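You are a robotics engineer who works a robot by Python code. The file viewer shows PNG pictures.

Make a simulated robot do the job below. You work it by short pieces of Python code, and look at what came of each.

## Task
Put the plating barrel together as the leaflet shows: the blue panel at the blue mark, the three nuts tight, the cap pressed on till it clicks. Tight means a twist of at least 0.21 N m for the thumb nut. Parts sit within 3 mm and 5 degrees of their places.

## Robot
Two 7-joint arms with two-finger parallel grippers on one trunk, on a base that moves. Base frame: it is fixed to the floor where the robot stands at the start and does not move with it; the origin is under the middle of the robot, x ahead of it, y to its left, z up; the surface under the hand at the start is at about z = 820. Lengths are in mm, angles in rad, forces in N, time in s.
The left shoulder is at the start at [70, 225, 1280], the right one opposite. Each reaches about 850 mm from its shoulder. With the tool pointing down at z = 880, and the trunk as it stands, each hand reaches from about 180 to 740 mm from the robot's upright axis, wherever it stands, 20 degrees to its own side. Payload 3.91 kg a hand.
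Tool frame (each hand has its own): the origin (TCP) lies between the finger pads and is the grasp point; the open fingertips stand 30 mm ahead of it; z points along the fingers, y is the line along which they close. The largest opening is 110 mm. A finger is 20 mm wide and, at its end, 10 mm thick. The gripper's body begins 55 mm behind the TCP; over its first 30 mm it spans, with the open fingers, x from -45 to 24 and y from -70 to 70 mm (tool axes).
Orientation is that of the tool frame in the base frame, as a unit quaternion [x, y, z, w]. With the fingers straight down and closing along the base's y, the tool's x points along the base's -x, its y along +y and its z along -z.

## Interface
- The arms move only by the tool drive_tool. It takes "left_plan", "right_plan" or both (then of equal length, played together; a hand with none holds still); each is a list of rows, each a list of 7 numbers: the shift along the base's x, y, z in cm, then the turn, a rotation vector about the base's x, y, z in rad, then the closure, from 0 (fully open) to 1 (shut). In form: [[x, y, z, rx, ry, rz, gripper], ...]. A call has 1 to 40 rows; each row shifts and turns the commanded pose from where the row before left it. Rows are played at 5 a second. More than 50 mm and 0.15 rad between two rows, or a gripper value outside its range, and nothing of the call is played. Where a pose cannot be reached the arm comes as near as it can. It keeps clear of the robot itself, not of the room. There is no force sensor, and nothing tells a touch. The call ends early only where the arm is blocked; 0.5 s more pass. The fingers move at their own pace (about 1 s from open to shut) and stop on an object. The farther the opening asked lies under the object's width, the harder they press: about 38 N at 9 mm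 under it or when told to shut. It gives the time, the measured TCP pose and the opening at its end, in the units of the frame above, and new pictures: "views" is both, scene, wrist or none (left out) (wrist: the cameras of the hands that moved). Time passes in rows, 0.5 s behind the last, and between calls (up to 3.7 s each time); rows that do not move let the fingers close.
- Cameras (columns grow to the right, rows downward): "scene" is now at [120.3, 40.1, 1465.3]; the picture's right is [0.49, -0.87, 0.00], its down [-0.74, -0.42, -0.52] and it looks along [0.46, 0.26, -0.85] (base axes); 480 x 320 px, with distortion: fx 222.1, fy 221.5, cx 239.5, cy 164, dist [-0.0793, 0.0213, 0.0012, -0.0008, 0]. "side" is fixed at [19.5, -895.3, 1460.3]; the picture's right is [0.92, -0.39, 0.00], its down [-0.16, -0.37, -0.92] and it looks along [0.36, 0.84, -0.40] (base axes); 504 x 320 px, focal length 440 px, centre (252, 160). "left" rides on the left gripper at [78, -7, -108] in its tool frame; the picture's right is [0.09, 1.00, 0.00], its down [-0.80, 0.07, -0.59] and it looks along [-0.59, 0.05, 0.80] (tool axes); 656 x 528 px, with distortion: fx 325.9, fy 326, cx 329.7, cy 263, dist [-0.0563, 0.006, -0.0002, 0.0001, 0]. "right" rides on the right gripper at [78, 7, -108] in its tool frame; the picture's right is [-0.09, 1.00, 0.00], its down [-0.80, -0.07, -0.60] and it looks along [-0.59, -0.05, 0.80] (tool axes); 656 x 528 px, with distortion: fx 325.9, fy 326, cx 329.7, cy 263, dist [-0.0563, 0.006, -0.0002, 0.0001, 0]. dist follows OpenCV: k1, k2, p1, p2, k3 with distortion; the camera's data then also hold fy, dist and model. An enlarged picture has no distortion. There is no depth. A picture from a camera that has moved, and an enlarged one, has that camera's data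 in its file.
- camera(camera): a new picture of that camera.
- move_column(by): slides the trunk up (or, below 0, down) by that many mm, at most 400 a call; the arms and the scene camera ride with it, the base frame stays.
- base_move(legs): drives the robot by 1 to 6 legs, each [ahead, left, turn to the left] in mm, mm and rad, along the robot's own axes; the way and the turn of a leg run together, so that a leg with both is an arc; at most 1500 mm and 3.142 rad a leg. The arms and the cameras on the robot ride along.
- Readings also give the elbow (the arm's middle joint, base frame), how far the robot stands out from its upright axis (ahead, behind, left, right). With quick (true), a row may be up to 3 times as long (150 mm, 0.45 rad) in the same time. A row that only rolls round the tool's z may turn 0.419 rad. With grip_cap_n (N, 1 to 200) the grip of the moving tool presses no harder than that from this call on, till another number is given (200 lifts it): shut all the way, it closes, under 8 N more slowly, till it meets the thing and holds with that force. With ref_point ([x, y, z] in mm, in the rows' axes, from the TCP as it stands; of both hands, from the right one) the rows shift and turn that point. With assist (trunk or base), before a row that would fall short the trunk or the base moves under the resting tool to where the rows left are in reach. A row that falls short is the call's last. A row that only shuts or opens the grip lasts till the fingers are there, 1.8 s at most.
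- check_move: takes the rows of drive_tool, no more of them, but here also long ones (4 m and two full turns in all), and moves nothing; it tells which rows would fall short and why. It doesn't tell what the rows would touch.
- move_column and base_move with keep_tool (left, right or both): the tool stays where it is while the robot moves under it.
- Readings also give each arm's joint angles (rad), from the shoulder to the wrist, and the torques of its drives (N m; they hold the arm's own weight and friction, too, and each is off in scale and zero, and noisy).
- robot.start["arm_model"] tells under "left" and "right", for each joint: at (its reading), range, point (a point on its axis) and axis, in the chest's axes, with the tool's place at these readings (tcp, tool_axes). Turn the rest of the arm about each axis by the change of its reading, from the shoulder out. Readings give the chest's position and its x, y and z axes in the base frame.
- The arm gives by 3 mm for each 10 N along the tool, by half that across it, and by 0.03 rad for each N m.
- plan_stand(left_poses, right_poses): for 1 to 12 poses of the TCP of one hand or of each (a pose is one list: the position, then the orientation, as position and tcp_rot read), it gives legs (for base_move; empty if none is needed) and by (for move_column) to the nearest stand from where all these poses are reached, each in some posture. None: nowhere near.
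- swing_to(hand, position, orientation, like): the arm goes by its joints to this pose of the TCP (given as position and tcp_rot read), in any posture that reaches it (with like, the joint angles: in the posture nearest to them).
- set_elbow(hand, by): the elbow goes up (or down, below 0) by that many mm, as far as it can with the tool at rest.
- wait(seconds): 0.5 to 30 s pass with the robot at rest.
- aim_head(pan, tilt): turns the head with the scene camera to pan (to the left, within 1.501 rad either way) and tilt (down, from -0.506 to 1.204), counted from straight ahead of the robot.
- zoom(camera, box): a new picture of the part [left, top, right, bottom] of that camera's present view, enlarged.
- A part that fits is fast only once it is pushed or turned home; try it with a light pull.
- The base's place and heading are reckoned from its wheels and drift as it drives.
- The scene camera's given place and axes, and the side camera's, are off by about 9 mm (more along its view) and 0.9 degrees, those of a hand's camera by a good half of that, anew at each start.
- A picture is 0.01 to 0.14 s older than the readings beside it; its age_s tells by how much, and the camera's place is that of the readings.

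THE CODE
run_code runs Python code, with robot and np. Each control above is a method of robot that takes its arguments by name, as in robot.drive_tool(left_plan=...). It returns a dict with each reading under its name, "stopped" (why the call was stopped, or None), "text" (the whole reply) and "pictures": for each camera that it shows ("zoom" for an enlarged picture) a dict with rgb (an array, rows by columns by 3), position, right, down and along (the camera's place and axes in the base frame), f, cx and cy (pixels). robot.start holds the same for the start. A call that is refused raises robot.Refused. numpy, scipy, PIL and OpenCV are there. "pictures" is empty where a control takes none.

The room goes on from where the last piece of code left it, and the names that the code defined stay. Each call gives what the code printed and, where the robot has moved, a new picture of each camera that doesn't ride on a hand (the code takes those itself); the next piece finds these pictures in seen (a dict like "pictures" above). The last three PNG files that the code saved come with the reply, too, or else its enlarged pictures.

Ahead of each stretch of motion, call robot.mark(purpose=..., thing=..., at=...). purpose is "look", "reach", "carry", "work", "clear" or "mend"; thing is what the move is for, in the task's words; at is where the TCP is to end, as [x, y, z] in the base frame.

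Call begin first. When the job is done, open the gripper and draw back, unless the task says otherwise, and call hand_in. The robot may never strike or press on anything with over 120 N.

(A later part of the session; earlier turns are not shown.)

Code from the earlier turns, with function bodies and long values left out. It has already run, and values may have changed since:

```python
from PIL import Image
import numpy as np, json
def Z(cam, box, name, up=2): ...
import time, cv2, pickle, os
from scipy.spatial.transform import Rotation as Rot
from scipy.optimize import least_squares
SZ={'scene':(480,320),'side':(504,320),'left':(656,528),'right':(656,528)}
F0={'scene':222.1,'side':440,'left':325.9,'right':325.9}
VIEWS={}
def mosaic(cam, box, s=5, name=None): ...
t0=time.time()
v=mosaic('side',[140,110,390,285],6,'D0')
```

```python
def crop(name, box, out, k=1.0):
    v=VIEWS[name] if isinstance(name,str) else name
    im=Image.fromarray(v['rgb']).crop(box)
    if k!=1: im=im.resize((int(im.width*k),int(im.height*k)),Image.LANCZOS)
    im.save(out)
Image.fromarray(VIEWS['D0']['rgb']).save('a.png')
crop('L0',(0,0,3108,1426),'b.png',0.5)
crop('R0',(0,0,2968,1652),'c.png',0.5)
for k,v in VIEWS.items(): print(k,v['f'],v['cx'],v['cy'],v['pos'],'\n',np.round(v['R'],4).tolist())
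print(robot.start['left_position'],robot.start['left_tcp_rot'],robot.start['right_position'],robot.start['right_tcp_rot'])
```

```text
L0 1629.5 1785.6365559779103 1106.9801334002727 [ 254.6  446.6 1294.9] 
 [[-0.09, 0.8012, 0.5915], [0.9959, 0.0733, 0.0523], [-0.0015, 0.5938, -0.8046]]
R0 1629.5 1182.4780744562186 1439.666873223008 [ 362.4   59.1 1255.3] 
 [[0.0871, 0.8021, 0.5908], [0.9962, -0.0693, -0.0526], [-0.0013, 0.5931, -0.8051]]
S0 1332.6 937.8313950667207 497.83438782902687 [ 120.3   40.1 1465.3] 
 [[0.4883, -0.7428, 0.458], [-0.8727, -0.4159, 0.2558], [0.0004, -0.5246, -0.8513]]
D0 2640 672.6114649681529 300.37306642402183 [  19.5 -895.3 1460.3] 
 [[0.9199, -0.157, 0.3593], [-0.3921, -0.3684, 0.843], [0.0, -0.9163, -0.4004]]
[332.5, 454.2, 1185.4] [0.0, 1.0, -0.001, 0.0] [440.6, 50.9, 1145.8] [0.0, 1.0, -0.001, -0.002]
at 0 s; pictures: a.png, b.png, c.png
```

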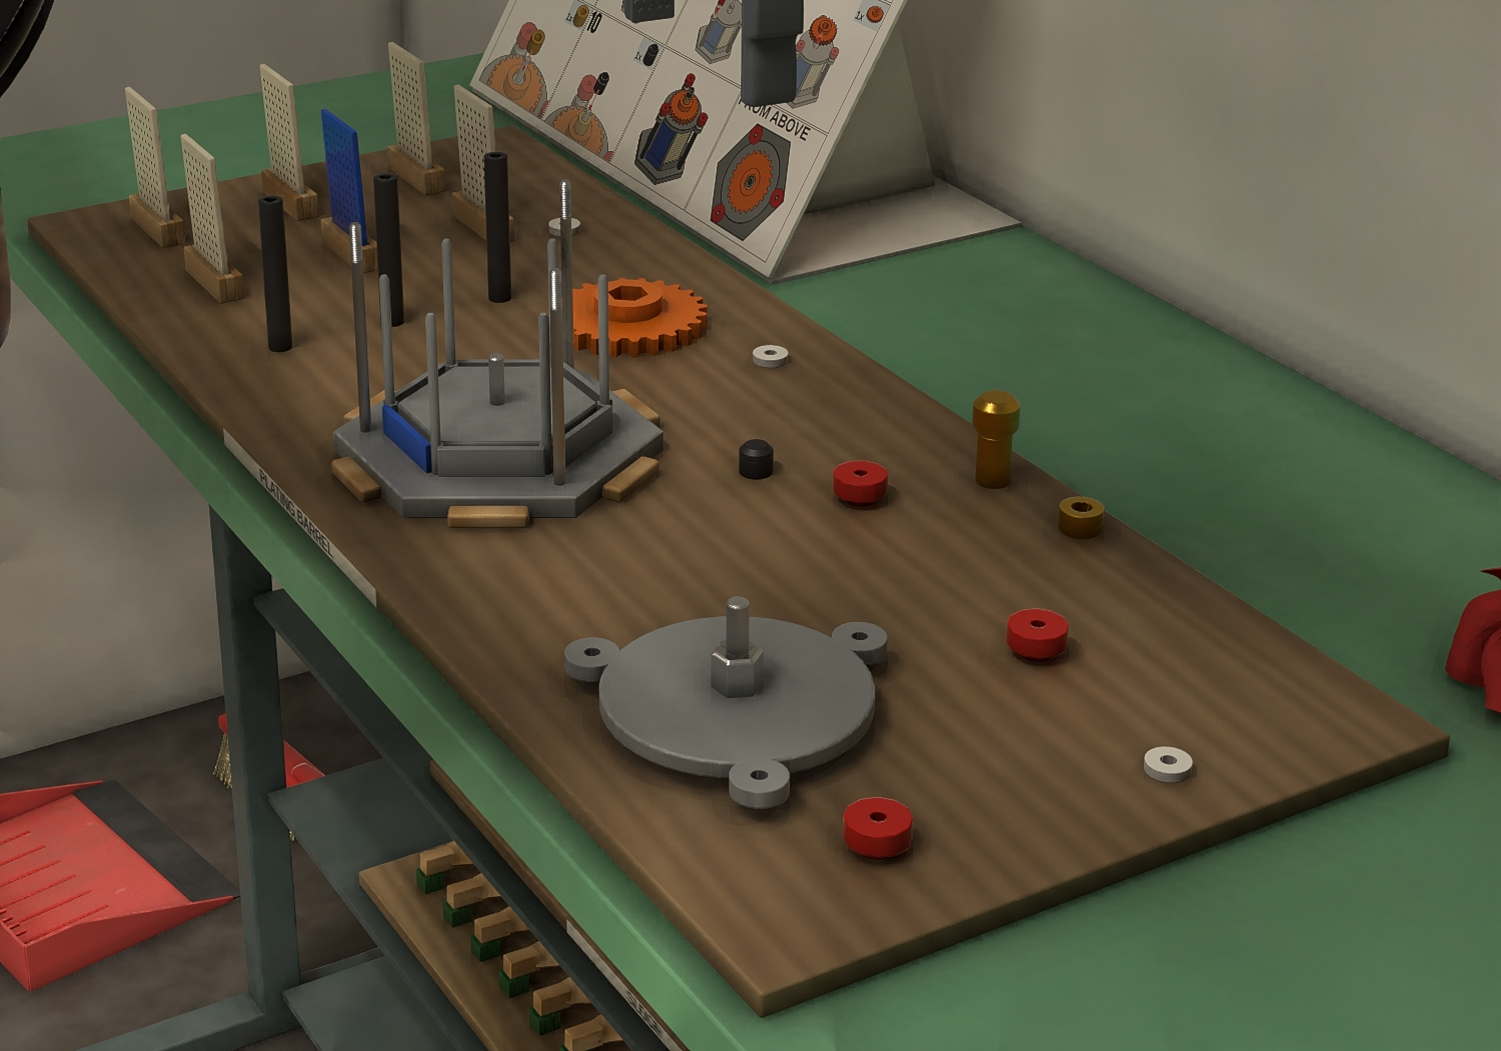

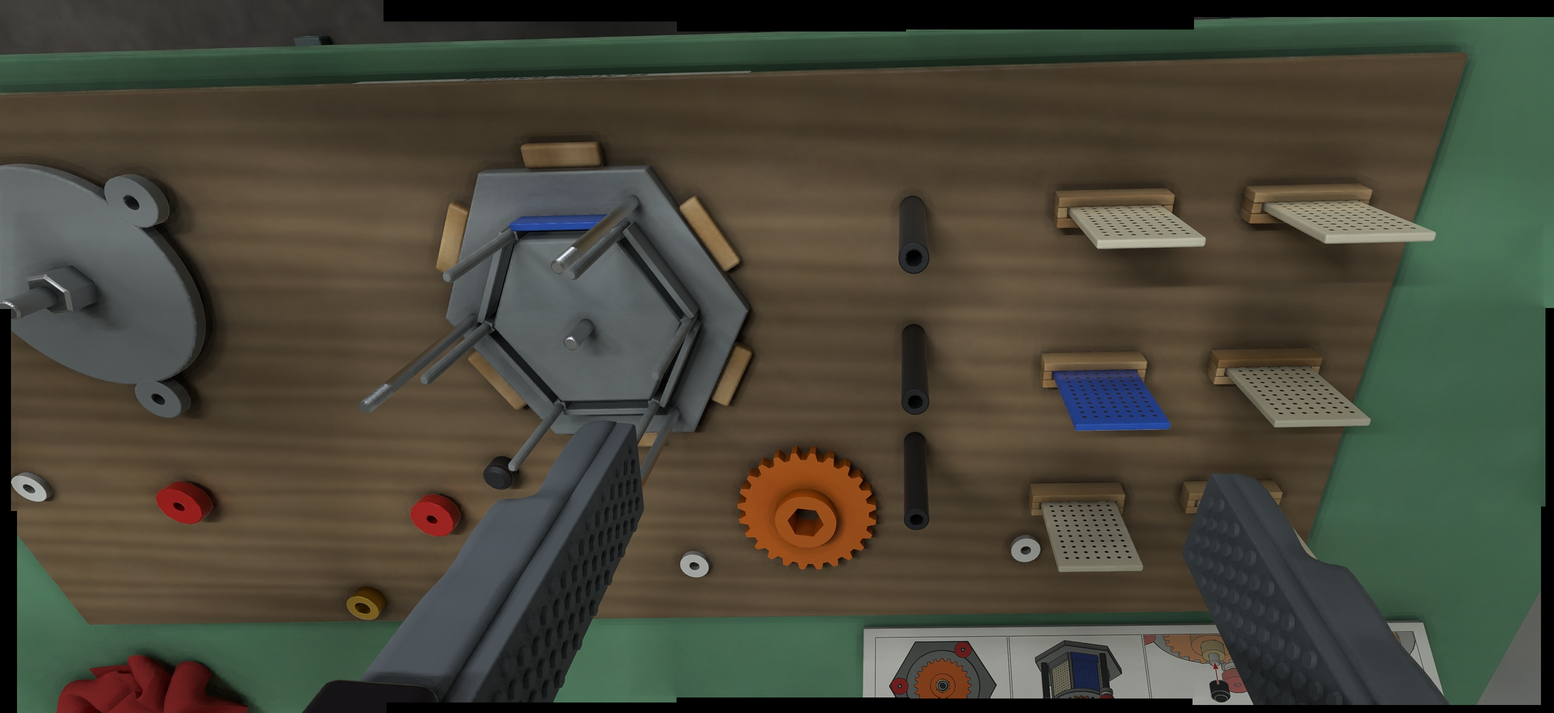

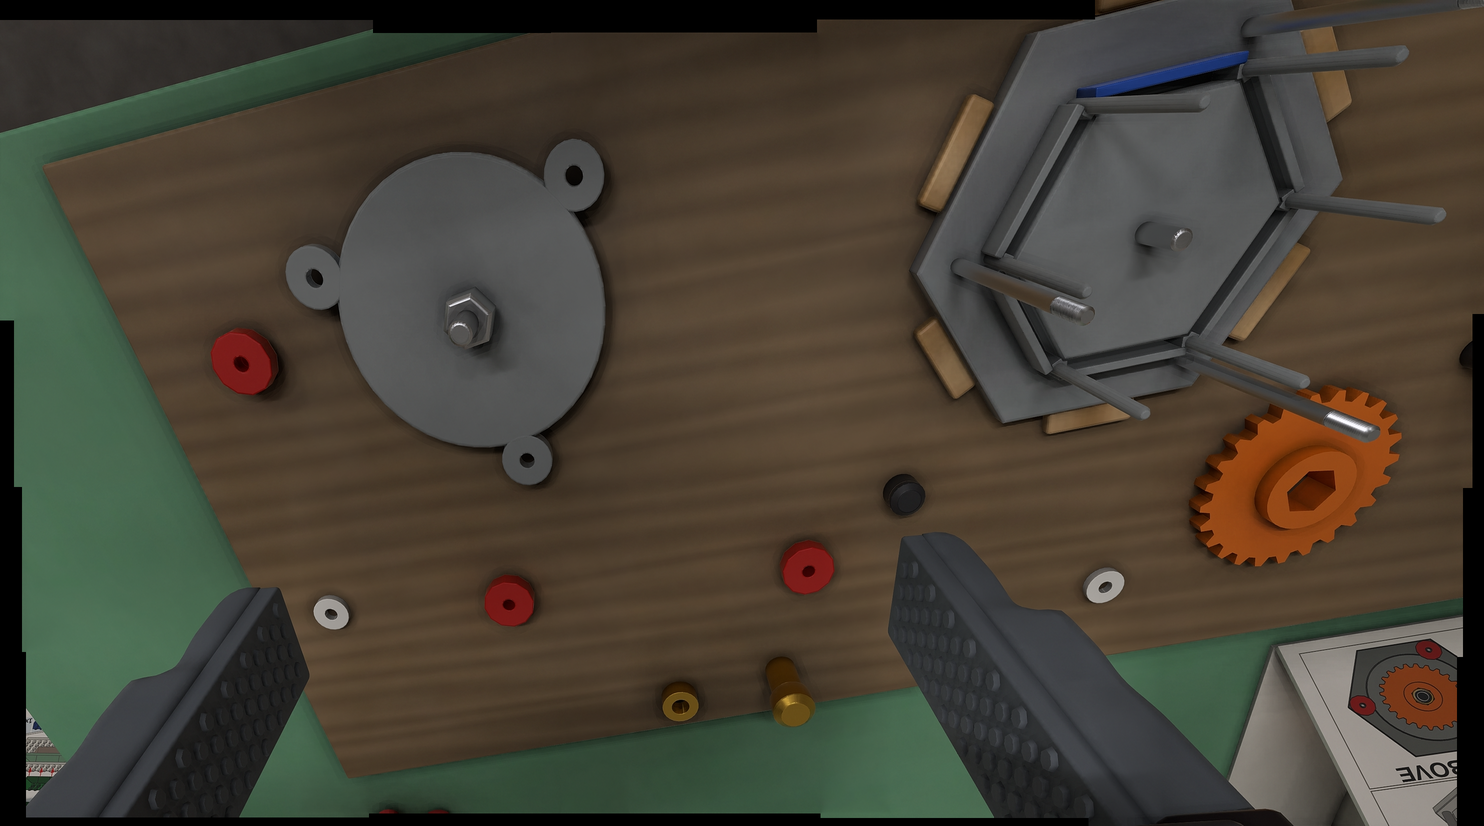

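```python
OBS0={
'nutA':dict(S0=(1150,405.5),D0=(860.5,472.5),L0=(431,519),R0=(808.5,571)),
'nutB':dict(S0=(1428.5,521),D0=(1038,623.5),L0=(178.5,506.5),R0=(509,604.5)),
'nutC':dict(S0=(1547,826),D0=(878,817),R0=(241,364)),
'wA':dict(S0=(923,270.5),D0=(770,352.5),L0=(694.5,566),R0=(1105,587)),
'wB':dict(S0=(1611,611.5),D0=(1168,759.5),L0=(28.5,488.5),R0=(331,614)),
'wC':dict(S0=(594,173),L0=(1025,550)),
'collar':dict(S0=(1319.5,355),D0=(1082,507),L0=(362.5,608),R0=(680.5,706.5)),
'e1':dict(S0=(1189.5,766.5),D0=(592,652),L0=(131,202),R0=(574,175.5)),
'e2':dict(S0=(1340.5,615.5),D0=(859.5,636),L0=(158,399),R0=(527,460.5)),
'e3':dict(S0=(1437,836),D0=(759,775),R0=(314.5,278)),
'stub':dict(S0=(1345,704),D0=(738,602),R0=(460.5,334)),
'cpin':dict(S0=(826,466),D0=(496,357),L0=(571,343),R0=(1182,238.5)),
'rodA':dict(S0=(692,456),D0=(355.5,226),L0=(558,266.5)),
'rodB':dict(S0=(950,431),D0=(553.5,271),L0=(367,406),R0=(1085,315)),
'rodC':dict(S0=(807,272),D0=(565.5,183),R0=(1371,433)),
'p1':dict(S0=(829.5,514),D0=(430,315),L0=(448,278),R0=(1203,103)),
'p2':dict(S0=(923.5,456),D0=(544,316),L0=(425.5,380),R0=(1085,291)),
'p3':dict(S0=(911.5,364),D0=(603,277),L0=(513.5,467.5),R0=(1145,414)),
'p4':dict(S0=(813.5,329),D0=(552,241),R0=(1304,382)),
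'p5':dict(S0=(720.5,381),D0=(446,241),L0=(656,374),R0=(1439,215)),
'p6':dict(S0=(725,474),D0=(384.5,277),L0=(571,274),R0=(1402,54)),
's1':dict(S0=(460.5,383.5),D0=(271,200),L0=(913.5,257.5)),
's2':dict(S0=(534.5,286.5),D0=(386,177),L0=(915,401)),
's3':dict(S0=(602,199),D0=(495.5,155.5),L0=(916.5,519)),
'gear':dict(S0=(768.5,262),D0=(628.5,292),L0=(805.5,522.5),R0=(1312,490)),
'cap':dict(S0=(1047.5,413),D0=(756.5,443.5),R0=(906,497)),
'gold':dict(D0=(996,397),R0=(795,712)),
'bNL':dict(S0=(57,409),D0=(28,217),L0=(1466,54)),
'bNR':dict(S0=(1619,1057),D0=(763,996),R0=(44,165)),
'bFR':dict(S0=(1708,464),D0=(1449,738),L0=(90,624),R0=(349,777)),
'bFL':dict(S0=(402,44),D0=(511,125)),
'P1a':dict(S0=(251,314),D0=(183,136),L0=(1204,241)),'P1b':dict(S0=(310,331),D0=(215,160),L0=(1098,243)),
'P2a':dict(S0=(101,256),D0=(127,89),L0=(1434,236)),'P2b':dict(D0=(156,111),L0=(1327,238)),
'P3a':dict(S0=(355,199),D0=(323,110),L0=(1169,426)),'P3b':dict(S0=(424,218),D0=(357,132),L0=(1076,427)),
'P4a':dict(S0=(209,147),D0=(262,65),L0=(1369,422)),'P4b':dict(D0=(294,85),L0=(1276,423.5)),
'P5a':dict(S0=(446,96),D0=(456,86),L0=(1142,568)),'P5b':dict(S0=(514,113),D0=(491,106),L0=(1058,569)),
}
OBS={k:{vn:(np.array(uv,float)*(2 if vn in('L0','R0') else 1)-0.5) for vn,uv in d.items()} for k,d in OBS0.items()}
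def orth(R):
    u,s,vt=np.linalg.svd(R); return u@vt
for v in VIEWS.values(): v['R']=orth(v['R']); v['Rc']=v['R'].copy(); v['pc']=v['pos'].copy()
def V(v): return VIEWS[v] if isinstance(v,str) else v
def proj(v,P):
    v=V(v); q=(np.asarray(P,float)-v['pc'])@v['Rc']
    return np.stack([v['cx']+v['f']*q[...,0]/q[...,2], v['cy']+v['f']*q[...,1]/q[...,2]],-1)
def ray(v,uv):
    v=V(v); uv=np.asarray(uv,float)
    d=np.stack([(uv[...,0]-v['cx'])/v['f'],(uv[...,1]-v['cy'])/v['f'],np.ones(uv.shape[:-1])],-1)@v['Rc'].T
    return v['pc'],d/np.linalg.norm(d,axis=-1,keepdims=True)
def atz(v,uv,z):
    o,d=ray(v,uv); return o+d*((z-o[2])/d[...,2:3])
def tri(d):
    A=np.zeros((3,3));b=np.zeros(3)
    for vn,uv in d.items():
        o,u=ray(vn,uv); M=np.eye(3)-np.outer(u,u); A+=M;b+=M@o
    return np.linalg.solve(A,b)
names=list(OBS); vn_=['S0','D0','L0','R0']
X0=np.array([tri(OBS[k]) for k in names])
sig={'S0':(6,0.009),'D0':(6,0.009),'L0':(3,0.005),'R0':(3,0.005)}
def setc(x):
    for i,n in enumerate(vn_):
        v=VIEWS[n]; v['pc']=v['pos']+x[6*i:6*i+3]; v['Rc']=Rot.from_rotvec(x[6*i+3:6*i+6]).as_matrix()@v['R']
def res(x):
    setc(x); X=x[24:].reshape(-1,3); r=[]
    for j,k in enumerate(names):
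        for n,uv in OBS[k].items(): r+=list((proj(n,X[j])-uv)/(1.0 if k[0] not in 'Pb' else 2.5))
    for i,n in enumerate(vn_): r+=list(x[6*i:6*i+3]/sig[n][0])+list(x[6*i+3:6*i+6]/sig[n][1])
    for grp in (['nutA','nutB','nutC'],['wA','wB','wC'],['bNL','bNR','bFR','bFL'],['s1','s2','s3']):
        z=np.array([X[names.index(k),2] for k in grp]); r+=list((z-z.mean())/0.2)
    return np.array(r)
s=least_squares(res,np.r_[np.zeros(24),X0.ravel()],loss='soft_l1',x_scale='jac'); setc(s.x)
PT={k:s.x[24:].reshape(-1,3)[j] for j,k in enumerate(names)}
for i,n in enumerate(vn_): print(n,s.x[6*i:6*i+3],np.degrees(s.x[6*i+3:6*i+6]))
for k in names: print(k,PT[k],{n:round(float(np.linalg.norm(proj(n,PT[k])-uv)),1) for n,uv in OBS[k].items()})
```

```text
S0 [ 0.9  11.45 11.4 ] [-0.71 -0.06  0.43]
D0 [-0.59 -0.65  0.56] [ 0.06  0.07 -0.16]
L0 [-5.47 -3.02  0.84] [-0.62  0.48 -0.08]
R0 [ 4.87  1.02 -3.51] [-0.   -0.04 -0.12]
nutA [574.41 159.34 847.29] {'S0': 1.2, 'D0': 0.1, 'L0': 0.8, 'R0': 0.7}
nutB [580.48  -5.78 847.24] {'S0': 0.1, 'D0': 0.1, 'L0': 0.2, 'R0': 0.2}
nutC [ 444.32 -111.67  847.19] {'S0': 0.3, 'D0': 0.5, 'R0': 0.3}
wA [604.52 329.19 837.03] {'S0': 0.6, 'D0': 1.2, 'L0': 0.3, 'R0': 0.5}
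wB [ 582.8  -110.61  837.1 ] {'S0': 0.0, 'D0': 0.5, 'L0': 0.1, 'R0': 0.4}
wC [568.19 558.16 837.05] {'S0': 0.8, 'L0': 0.3}
collar [661.17  88.18 844.06] {'S0': 0.5, 'D0': 0.3, 'L0': 0.1, 'R0': 0.5}
e1 [385.26  50.73 847.78] {'S0': 0.2, 'D0': 0.1, 'L0': 0.1, 'R0': 0.1}
e2 [500.8   15.43 847.97] {'S0': 0.5, 'D0': 0.4, 'L0': 0.3, 'R0': 0.5}
e3 [412.47 -66.86 847.89] {'S0': 0.3, 'D0': 0.1, 'R0': 0.1}
stub [433.05  -0.18 889.3 ] {'S0': 0.8, 'D0': 0.1, 'R0': 0.3}
cpin [424.94 284.64 886.07] {'S0': 0.1, 'D0': 0.3, 'L0': 1.0, 'R0': 0.5}
rodA [361.24 312.31 959.14] {'S0': 0.6, 'D0': 0.3, 'L0': 0.1}
rodB [432.92 215.74 958.97] {'S0': 0.5, 'D0': 2.1, 'L0': 0.3, 'R0': 0.5}
rodC [480.72 326.   959.69] {'S0': 0.5, 'D0': 0.6, 'R0': 0.3}
p1 [380.33 251.27 930.77] {'S0': 1.1, 'D0': 1.5, 'L0': 0.4, 'R0': 0.2}
p2 [431.47 228.85 930.38] {'S0': 1.0, 'D0': 0.7, 'L0': 0.8, 'R0': 0.5}
p3 [476.7  262.69 930.88] {'S0': 1.2, 'D0': 0.1, 'L0': 0.4, 'R0': 0.1}
p4 [469.69 317.68 931.58] {'S0': 0.9, 'D0': 0.5, 'R0': 0.3}
p5 [418.3  340.45 930.95] {'S0': 0.5, 'D0': 0.3, 'L0': 1.9, 'R0': 0.6}
p6 [373.35 306.81 931.5 ] {'S0': 0.8, 'D0': 0.9, 'L0': 0.4, 'R0': 0.5}
s1 [354.69 457.85 922.6 ] {'S0': 0.9, 'D0': 0.7, 'L0': 0.2}
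s2 [424.14 465.8  922.61] {'S0': 1.1, 'D0': 0.4, 'L0': 0.4}
s3 [493.88 473.92 922.61] {'S0': 0.3, 'D0': 0.4, 'L0': 0.0}
gear [549.5  407.58 852.51] {'S0': 1.4, 'D0': 0.3, 'L0': 0.3, 'R0': 0.8}
cap [536.35 205.74 849.58] {'S0': 4.8, 'D0': 2.8, 'R0': 1.1}
gold [645.04 149.75 880.04] {'D0': 0.9, 'R0': 0.4}
bNL [260.23 717.9  830.73] {'S0': 2.3, 'D0': 1.9, 'L0': 0.3}
bNR [ 362.47 -175.37  830.7 ] {'S0': 2.2, 'D0': 3.5, 'R0': 2.2}
bFR [ 710.04 -135.95  830.72] {'S0': 1.7, 'D0': 1.3, 'L0': 0.5, 'R0': 0.5}
bFL [604.54 757.84 830.73] {'S0': 0.7, 'D0': 1.8}
P1a [336.19 585.31 920.46] {'S0': 0.8, 'D0': 1.2, 'L0': 0.7}
P1b [341.3  538.74 921.81] {'S0': 16.4, 'D0': 4.1, 'L0': 1.1}
P2a [325.   685.33 919.97] {'S0': 0.4, 'D0': 1.7, 'L0': 0.6}
P2b [330.5  639.43 919.19] {'D0': 1.8, 'L0': 0.5}
P3a [426.2  595.65 920.78] {'S0': 1.5, 'D0': 1.8, 'L0': 1.0}
P3b [431.5  548.93 921.47] {'S0': 4.0, 'D0': 1.7, 'L0': 1.3}
P4a [414.38 694.88 921.16] {'S0': 0.9, 'D0': 1.3, 'L0': 0.8}
P4b [420.43 649.36 920.28] {'D0': 2.4, 'L0': 0.7}
P5a [515.52 605.91 921.15] {'S0': 0.9, 'D0': 1.5, 'L0': 0.9}
P5b [520.7  558.21 922.37] {'S0': 3.9, 'D0': 0.5, 'L0': 1.1}
at 0 s; pictures: none, as the robot has not moved
```

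```python
crop('R0',(1900,40,2700,820),'a.png',1.4)
crop('L0',(900,380,1460,900),'b.png',2)
for uv in [(350,765),(245,722),(65,630),(325,577),(150,533),(130,700)]:
    print(uv, atz('S0',uv,10))
print('table edge',atz('S0',(10,445),819),atz('S0',(1130,965),819))
r=robot.zoom(camera='side',box=[0,60,250,320]); Image.fromarray(r['pictures']['zoom']['rgb']).resize((1008,640)).save('c.png')
```

```text
(350, 765) [258.92 883.06  10.  ]
(245, 722) [ 237.78 1024.32   10.  ]
(65, 630) [ 216.77 1296.83   10.  ]
(325, 577) [ 426.72 1077.71   10.  ]
(150, 533) [ 364.14 1311.09   10.  ]
(130, 700) [ 191.13 1160.18   10.  ]
table edge [231.94 732.01 819.  ] [292.31  34.64 819.  ]
at 0 s; pictures: a.png, b.png, c.png
```

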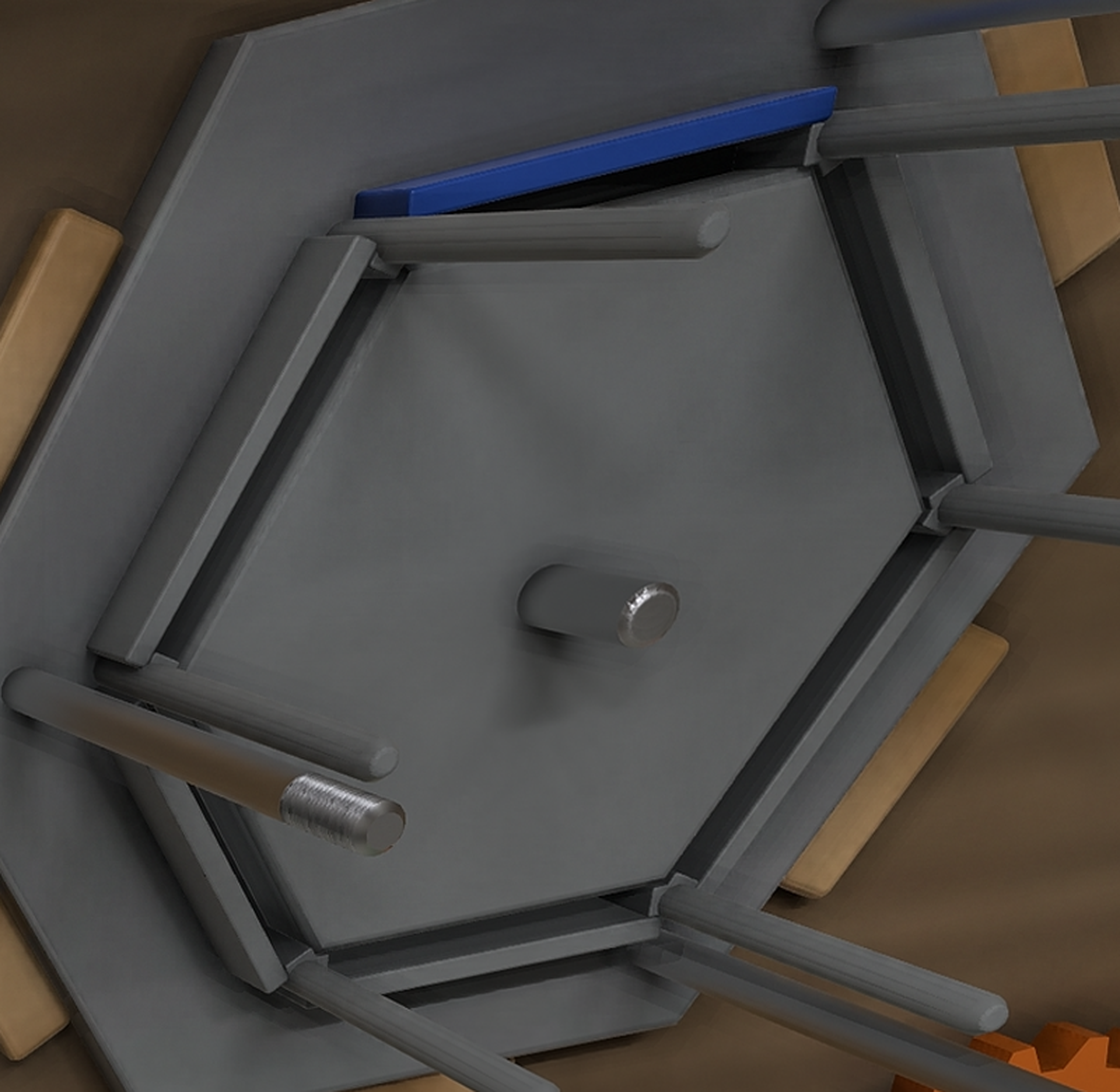

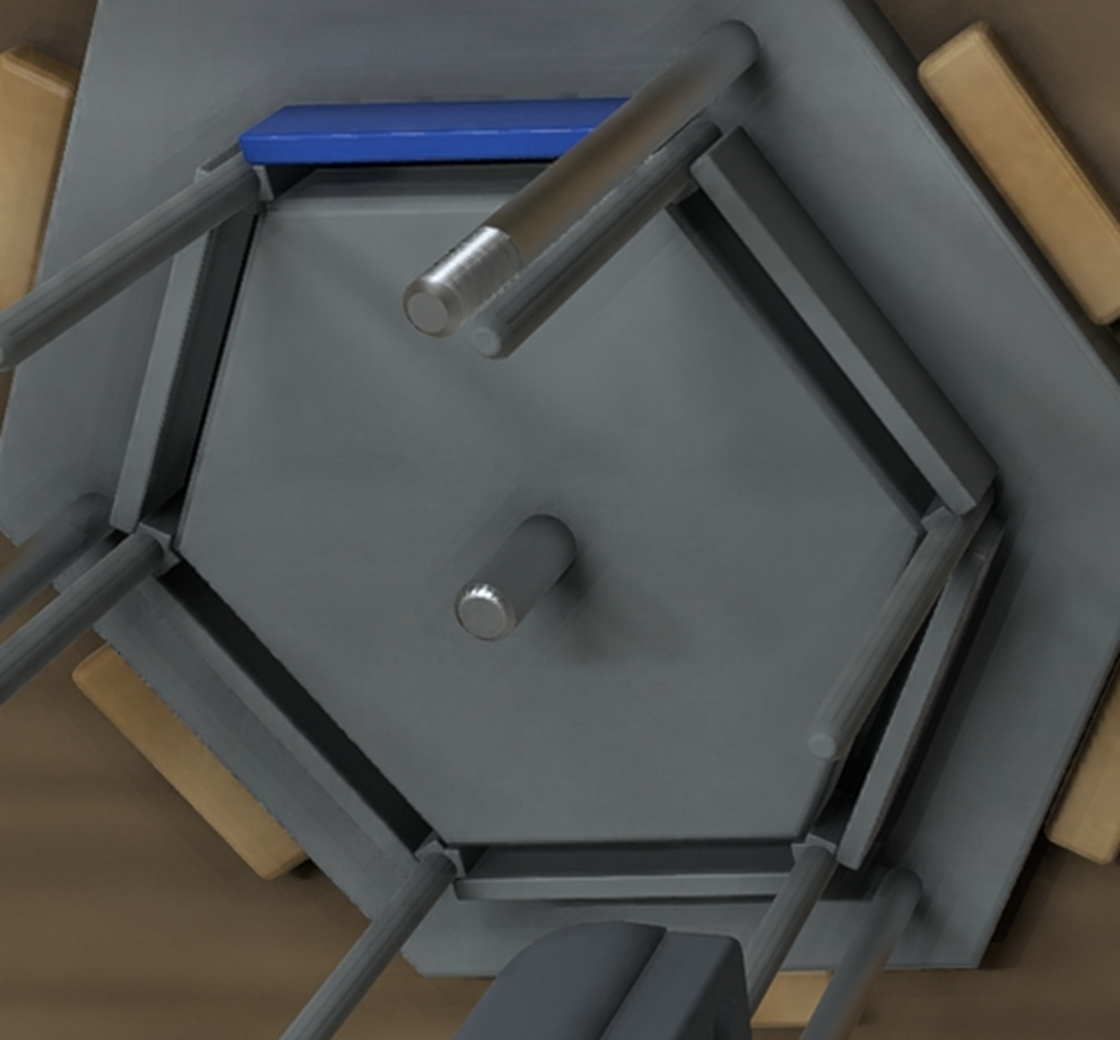

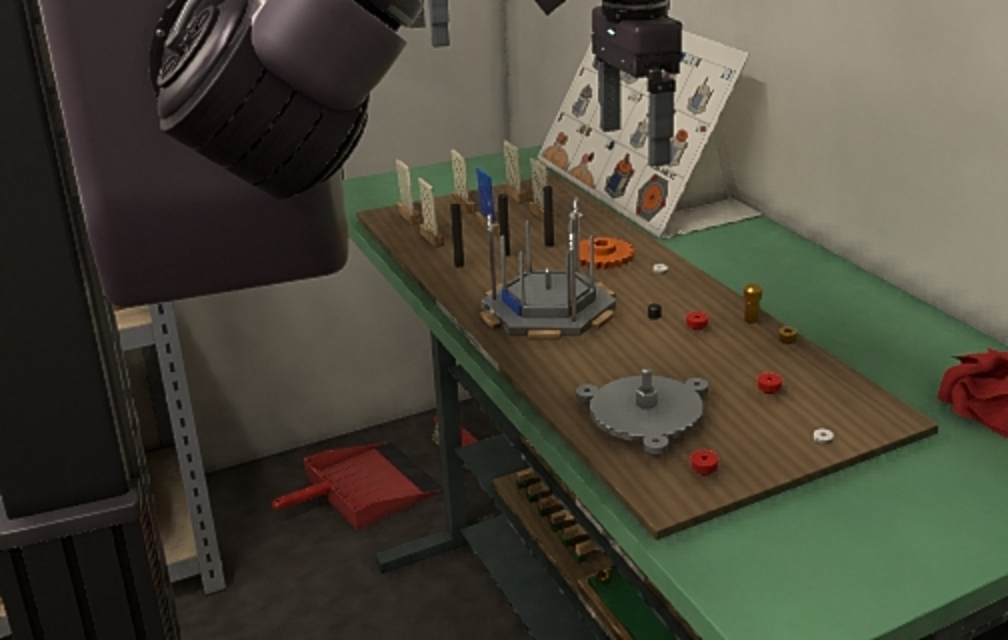

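```python
AM=robot.start['arm_model']
def Rz(a): return Rot.from_rotvec([0,0,a]).as_matrix()
def Rtool(psi_deg): return Rz(np.radians(psi_deg))@np.diag([-1.,1,-1])
def fk(h,q):
    m=AM[h]; R=np.eye(3); t=np.zeros(3); J=[];el=None
    for i in range(7):
        a=R@np.array(m['axis'][i]); a/=np.linalg.norm(a); p=R@np.array(m['point'][i])+t
        if i==3: el=p
        J.append((a,p))
        Ri=Rot.from_rotvec(a*(q[i]-m['at'][i])).as_matrix(); R=Ri@R; t=Ri@(t-p)+p
    tcp=R@np.array(m['tcp'])+t; Rt=R@orth(np.array(m['tool_axes']).T)
    Jm=np.array([np.r_[np.cross(a,tcp-p),a] for a,p in J]).T
    return tcp,Rt,Jm,el
def ik(h,p,R,q0,w=0.3):
    rg=np.array(AM[h]['range']); mid=rg.mean(1); half=(rg[:,1]-rg[:,0])/2
    def f(q):
        t,Rt,_,_=fk(h,q); return np.r_[(t-p),300*Rot.from_matrix(Rt@R.T).as_rotvec(),w*((q-mid)/half)**3]
    s=least_squares(f,np.clip(q0,rg[:,0]+1e-3,rg[:,1]-1e-3),bounds=(rg[:,0],rg[:,1]),max_nfev=60)
    return s.x,np.linalg.norm(s.fun[:6]),np.min(np.minimum(s.x-rg[:,0],rg[:,1]-s.x))
th=np.radians(6.5); C=np.array([425,284.7,0])
def toB(P): return Rz(-th)@(np.array(P)-C)
for k in ['gold','collar','cap','nutA','nutB','nutC','wA','wB','wC','gear','stub','s1','s2','s3','P1a','P2a','P3a','P4a','P5a','rodA','rodB','rodC']: print(k,toB(PT[k]))
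tests={'left':[([-60,390,930],-90),([125,390,930],-90),([183,24,862],-90),([173,255,862],-90),([138,108,875],-90),([48,0,1050],-90),([-48,0,935],-90),([24,42,935],-30),([-24,42,1050],-150),([-60,35,1070],-30),([60,35,1070],-150)],
'right':[([203,-159,895],-270),([212,-222,862],-270),([112,-411,862],-270),([-26,-396,864],-270),([0,0,1020],-270),([60,35,985],-270),([-60,35,985],-270),([183,24,862],-270)]}
q0={'left':np.array([0.8,1.0,-1.0,1.5,-0.8,0.5,0.]),'right':np.array([0.8,1.0,-1.0,1.5,-0.8,0.5,0.])}
for dz in [0,-80]:
    print('dz',dz)
    for h in tests:
        for P,psi in tests[h]:
            p=np.array(P)+[450,0,0]-np.array([0,2.3,1279+dz])
            q,e,mg=ik(h,p,Rtool(psi),q0[h]); print(h,P,psi,q,round(e,1),round(mg,2))
```

```text
gold [ 203.35 -158.99  880.04]
collar [ 212.4  -221.99  844.06]
cap [101.69 -91.05 849.58]
nutA [ 134.26 -141.46  847.29]
nutB [ 121.59 -306.21  847.24]
nutC [ -25.67 -396.01  847.19]
wA [183.4   23.88 837.03]
wB [ 112.04 -410.63  837.1 ]
wC [173.23 255.49 837.05]
gear [137.61 108.   852.51]
stub [ -24.25 -283.96  889.3 ]
s1 [-50.25 180.   922.6 ]
s2 [ 19.65 180.04 922.61]
s3 [ 89.86 180.21 922.61]
P1a [-54.21 308.73 920.46]
P2a [-54.01 409.38 919.97]
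P3a [ 36.39 308.81 920.78]
P4a [ 35.89 408.75 921.16]
P5a [126.3  308.9  921.15]
rodA [-60.23  34.65 959.14]
rodB [  0.06 -69.41 958.97]
rodC [ 60.04  34.73 959.69]
dz 0
left [-60, 390, 930] -90 [ 1.52  1.37 -1.81  1.87 -1.3  -0.09  0.49] 0.0 0.16
left [125, 390, 930] -90 [ 1.55  0.75 -1.9   0.98 -1.28  0.18  0.26] 0.0 0.19
left [183, 24, 862] -90 [ 1.04 -0.2  -0.3   0.31 -0.69 -1.3  -0.58] 0.0 0.2
left [173, 255, 862] -90 [ 1.36  0.29 -1.83  0.54 -1.24  0.17  0.31] 0.0 0.23
left [138, 108, 875] -90 [ 1.41  0.17 -1.84  0.84 -1.25  0.08  0.71] 0.0 0.22
left [48, 0, 1050] -90 [ 1.93  0.12 -1.97  1.44 -1.26  0.41  1.31] 0.0 0.2
left [-48, 0, 935] -90 [ 1.7   0.18 -1.98  1.74 -1.17  0.06  1.54] 0.0 0.3
left [24, 42, 935] -30 [ 1.56  0.3  -1.82  1.51 -1.32  0.01  2.26] 0.0 0.15
left [-24, 42, 1050] -150 [ 2.    0.33 -1.95  1.85 -1.23  0.33  0.45] 0.0 0.24
left [-60, 35, 1070] -30 [ 2.07  0.34 -1.92  1.98 -1.23  0.37  2.67] 0.0 0.24
left [60, 35, 1070] -150 [ 2.07  0.17 -2.11  1.5  -1.15  0.53  0.26] 0.0 0.31
right [203, -159, 895] -270 [ 1.5  -0.04 -2.46  0.45 -1.    0.73  0.75] 0.0 0.1
right [212, -222, 862] -270 [ 1.37 -0.   -2.57  0.28 -0.91  0.83  0.69] 3.8 0.0
right [112, -411, 862] -270 [ 1.32  0.75 -1.69  0.85 -1.24  0.05  0.12] 0.0 0.23
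right [-26, -396, 864] -270 [ 1.29  1.22 -1.72  1.63 -1.17 -0.12  0.4 ] 0.0 0.3
right [0, 0, 1020] -270 [ 1.88  0.18 -1.94  1.64 -1.24  0.29  1.45] 0.0 0.22
right [60, 35, 985] -270 [ 1.74 -0.01 -1.95  1.22 -1.27  0.29  1.25] 0.0 0.2
right [-60, 35, 985] -270 [ 1.8   0.09 -1.92  1.75 -1.22  0.18  1.65] 0.0 0.25
right [183, 24, 862] -270 [ 1.04 -0.35 -0.22  0.25 -0.08 -1.33 -1.08] 0.0 0.05
dz -80
left [-60, 390, 930] -90 [ 2.03  1.39 -2.11  1.95 -1.47  0.05  0.55] 0.0 0.0
left [125, 390, 930] -90 [ 1.85  0.74 -2.17  1.1  -1.3   0.37  0.35] 0.0 0.17
left [183, 24, 862] -90 [ 1.61 -0.27 -2.54  0.53 -0.97  0.83  1.05] 0.0 0.03
left [173, 255, 862] -90 [ 1.58  0.39 -1.97  0.81 -1.28  0.28  0.46] 0.0 0.18
left [138, 108, 875] -90 [ 1.65  0.22 -1.98  1.04 -1.27  0.26  0.85] 0.0 0.2
left [48, 0, 1050] -90 [ 2.19  0.08 -2.07  1.46 -1.2   0.67  1.34] 0.0 0.27
left [-48, 0, 935] -90 [ 1.87  0.22 -1.9   1.82 -1.24  0.23  1.59] 0.0 0.22
left [24, 42, 935] -30 [ 1.84  0.29 -1.93  1.62 -1.28  0.25  2.37] 0.0 0.19
left [-24, 42, 1050] -150 [ 2.25  0.32 -1.99  1.85 -1.21  0.57  0.46] 0.0 0.26
left [-60, 35, 1070] -30 [ 2.35  0.33 -1.96  1.97 -1.17  0.63  2.67] 0.0 0.3
left [60, 35, 1070] -150 [ 2.22  0.15 -2.09  1.45 -1.25  0.69  0.2 ] 0.0 0.22
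right [203, -159, 895] -270 [ 1.65  0.03 -2.27  0.56 -1.23  0.63  0.61] 0.0 0.24
right [212, -222, 862] -270 [ 1.59  0.08 -2.42  0.5  -1.1   0.74  0.59] 0.0 0.14
right [112, -411, 862] -270 [ 1.63  0.81 -1.99  1.06 -1.26  0.22  0.27] 0.0 0.2
right [-26, -396, 864] -270 [ 1.63  1.28 -1.88  1.76 -1.32 -0.03  0.47] 0.0 0.14
right [0, 0, 1020] -270 [ 2.12  0.17 -1.96  1.67 -1.23  0.51  1.48] 0.0 0.24
right [60, 35, 985] -270 [ 1.98 -0.03 -2.03  1.3  -1.24  0.52  1.31] 0.0 0.23
right [-60, 35, 985] -270 [ 2.06  0.1  -1.91  1.81 -1.18  0.41  1.7 ] 0.0 0.29
right [183, 24, 862] -270 [ 1.55 -0.39 -2.57  0.38 -1.01  0.87  1.05] 10.4 0.0
at 0 s; pictures: none, as the robot has not moved
```

```python
La=lambda u,v:np.array([900+u/2-.25,380+v/2-.25]); Ra=lambda u,v:np.array([1900+u/1.4-.15,40+v/1.4-.15])
def show(n,d):
    P=tri(d); b=toB(P); b[2]-=830.7; print(n,b,'r',round(np.hypot(*b[:2]),1),[round(float(np.linalg.norm(proj(k,P)-uv)),1) for k,uv in d.items()]); return b
for l,r in zip([(268,210),(668,210),(922,533),(797,836),(443,845),(175,553)],[(408,268),(816,168),(922,512),(670,876),(324,950),(180,668)]): show('in',{'L0':La(*l),'R0':Ra(*r)})
show('blue outer',{'L0':La(238,137),'R0':Ra(412,191)})
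b=show('w inner',{'L0':La(130,532),'R0':Ra(142,666)});print(b[:2]@[np.cos(np.radians(240)),np.sin(np.radians(240))])
b=show('w outer',{'L0':La(110,526),'R0':Ra(122,654)});print(b[:2]@[np.cos(np.radians(240)),np.sin(np.radians(240))])
show('plate',{'L0':np.array([480,173])*2,'R0':np.array([1037,35])*2})
show('plate',{'L0':np.array([748,311])*2,'R0':np.array([1342,180])*2})
crop('R0',(1700,1020,2000,1320),'a.png',2); crop('R0',(420,1130,720,1430),'b.png',2)
A=Image.new('RGB',(1200,1200)); A.paste(Image.open('b.png'),(0,0)); A.paste(Image.open('a.png'),(600,0))
crop('L0',(1100,800,1400,1100),'a.png',2); crop('L0',(2320,900,2620,1200),'b.png',2)
A.paste(Image.open('a.png'),(0,600)); A.paste(Image.open('b.png'),(600,600)); A.point(lambda x:int(255*(x/255)**0.6)).save('c.png'); os.remove('a.png'); os.remove('b.png')
for h,n in(('right','R0'),('left','L0')):
    p=np.array(robot.start[h+'_position']); R=Rot.from_quat(robot.start[h+'_tcp_rot']).as_matrix()
    v=dict(VIEWS[n]); v['pc']=v['pos']; v['Rc']=v['R']
    print(h,'cam in tool',R.T@(v['pos']-p)); print([ (x,y,proj(v,p+R@[x,y,30]).round(0).tolist()) for y in(-54.9,54.9) for x in (10,-10)])
print(robot.start['text'][:600]); print(type(robot.start['left_tcp_rot']))
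```

```text
in [-44.39 -25.88  28.75] r 51.4 [0.7, 1.0]
in [-44.07  26.42  29.06] r 51.4 [3.7, 5.3]
in [ 0.51 51.82 28.67] r 51.8 [0.1, 0.1]
in [44.62 25.99 30.15] r 51.6 [0.2, 0.2]
in [ 44.99 -26.01  30.39] r 52.0 [0.4, 0.5]
in [  0.1  -52.02  29.56] r 52.0 [2.9, 3.8]
blue outer [-53.37 -26.89  29.08] r 59.8 [0.2, 0.2]
w inner [ -1.98 -57.61  29.  ] r 57.6 [0.1, 0.2]
50.88479216868921
w outer [ -3.45 -60.35  28.58] r 60.4 [2.6, 3.4]
53.99133736773275
plate [-74.07 -43.24  10.44] r 85.8 [1.7, 2.3]
plate [ 0.48 86.64 11.89] r 86.6 [0.6, 0.9]
right cam in tool [  78.64    7.98 -109.2 ]
[(10, -54.9, [588.0, 1192.0]), (-10, -54.9, [647.0, 1365.0]), (10, 54.9, [1753.0, 1099.0]), (-10, 54.9, [1729.0, 1285.0])]
left cam in tool [  77.9    -7.82 -109.48]
[(10, -54.9, [1208.0, 761.0]), (-10, -54.9, [1233.0, 948.0]), (10, 54.9, [2374.0, 857.0]), (-10, 54.9, [2315.0, 1030.0])]
clock: 0.0
left_position: [332.5, 454.2, 1185.4]
left_tcp_rot: [0.0, 1.0, -0.001, 0.0]
left_grip_width: 109.8
left_joint angles: [0.309, 2.201, -0.164, 2.018, -1.464, 0.62, 1.901]
left_joint torques: [6.37, 11.16, 5.99, -3.03, 0.03, 0.03, -0.05]
left_elbow: [34.3, 470.1, 1451.7]
right_position: [440.6, 50.9, 1145.8]
right_tcp_rot: [0.0, 1.0, -0.001, -0.002]
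right_grip_width: 109.9
right_joint angles: [2.419, -0.026, -2.129, 1.651, -0.911, 0.799, -3.005]
right_joint torques: [12.79, 5.41, 3.87, -3.28, -0.06, 0.14, 0.0]
right_elbow: [277.1, -199.8, 1498.4]
trunk travel left (down, up): [-775.0, 
<class 'list'>
at 0 s; pictures: c.png
```

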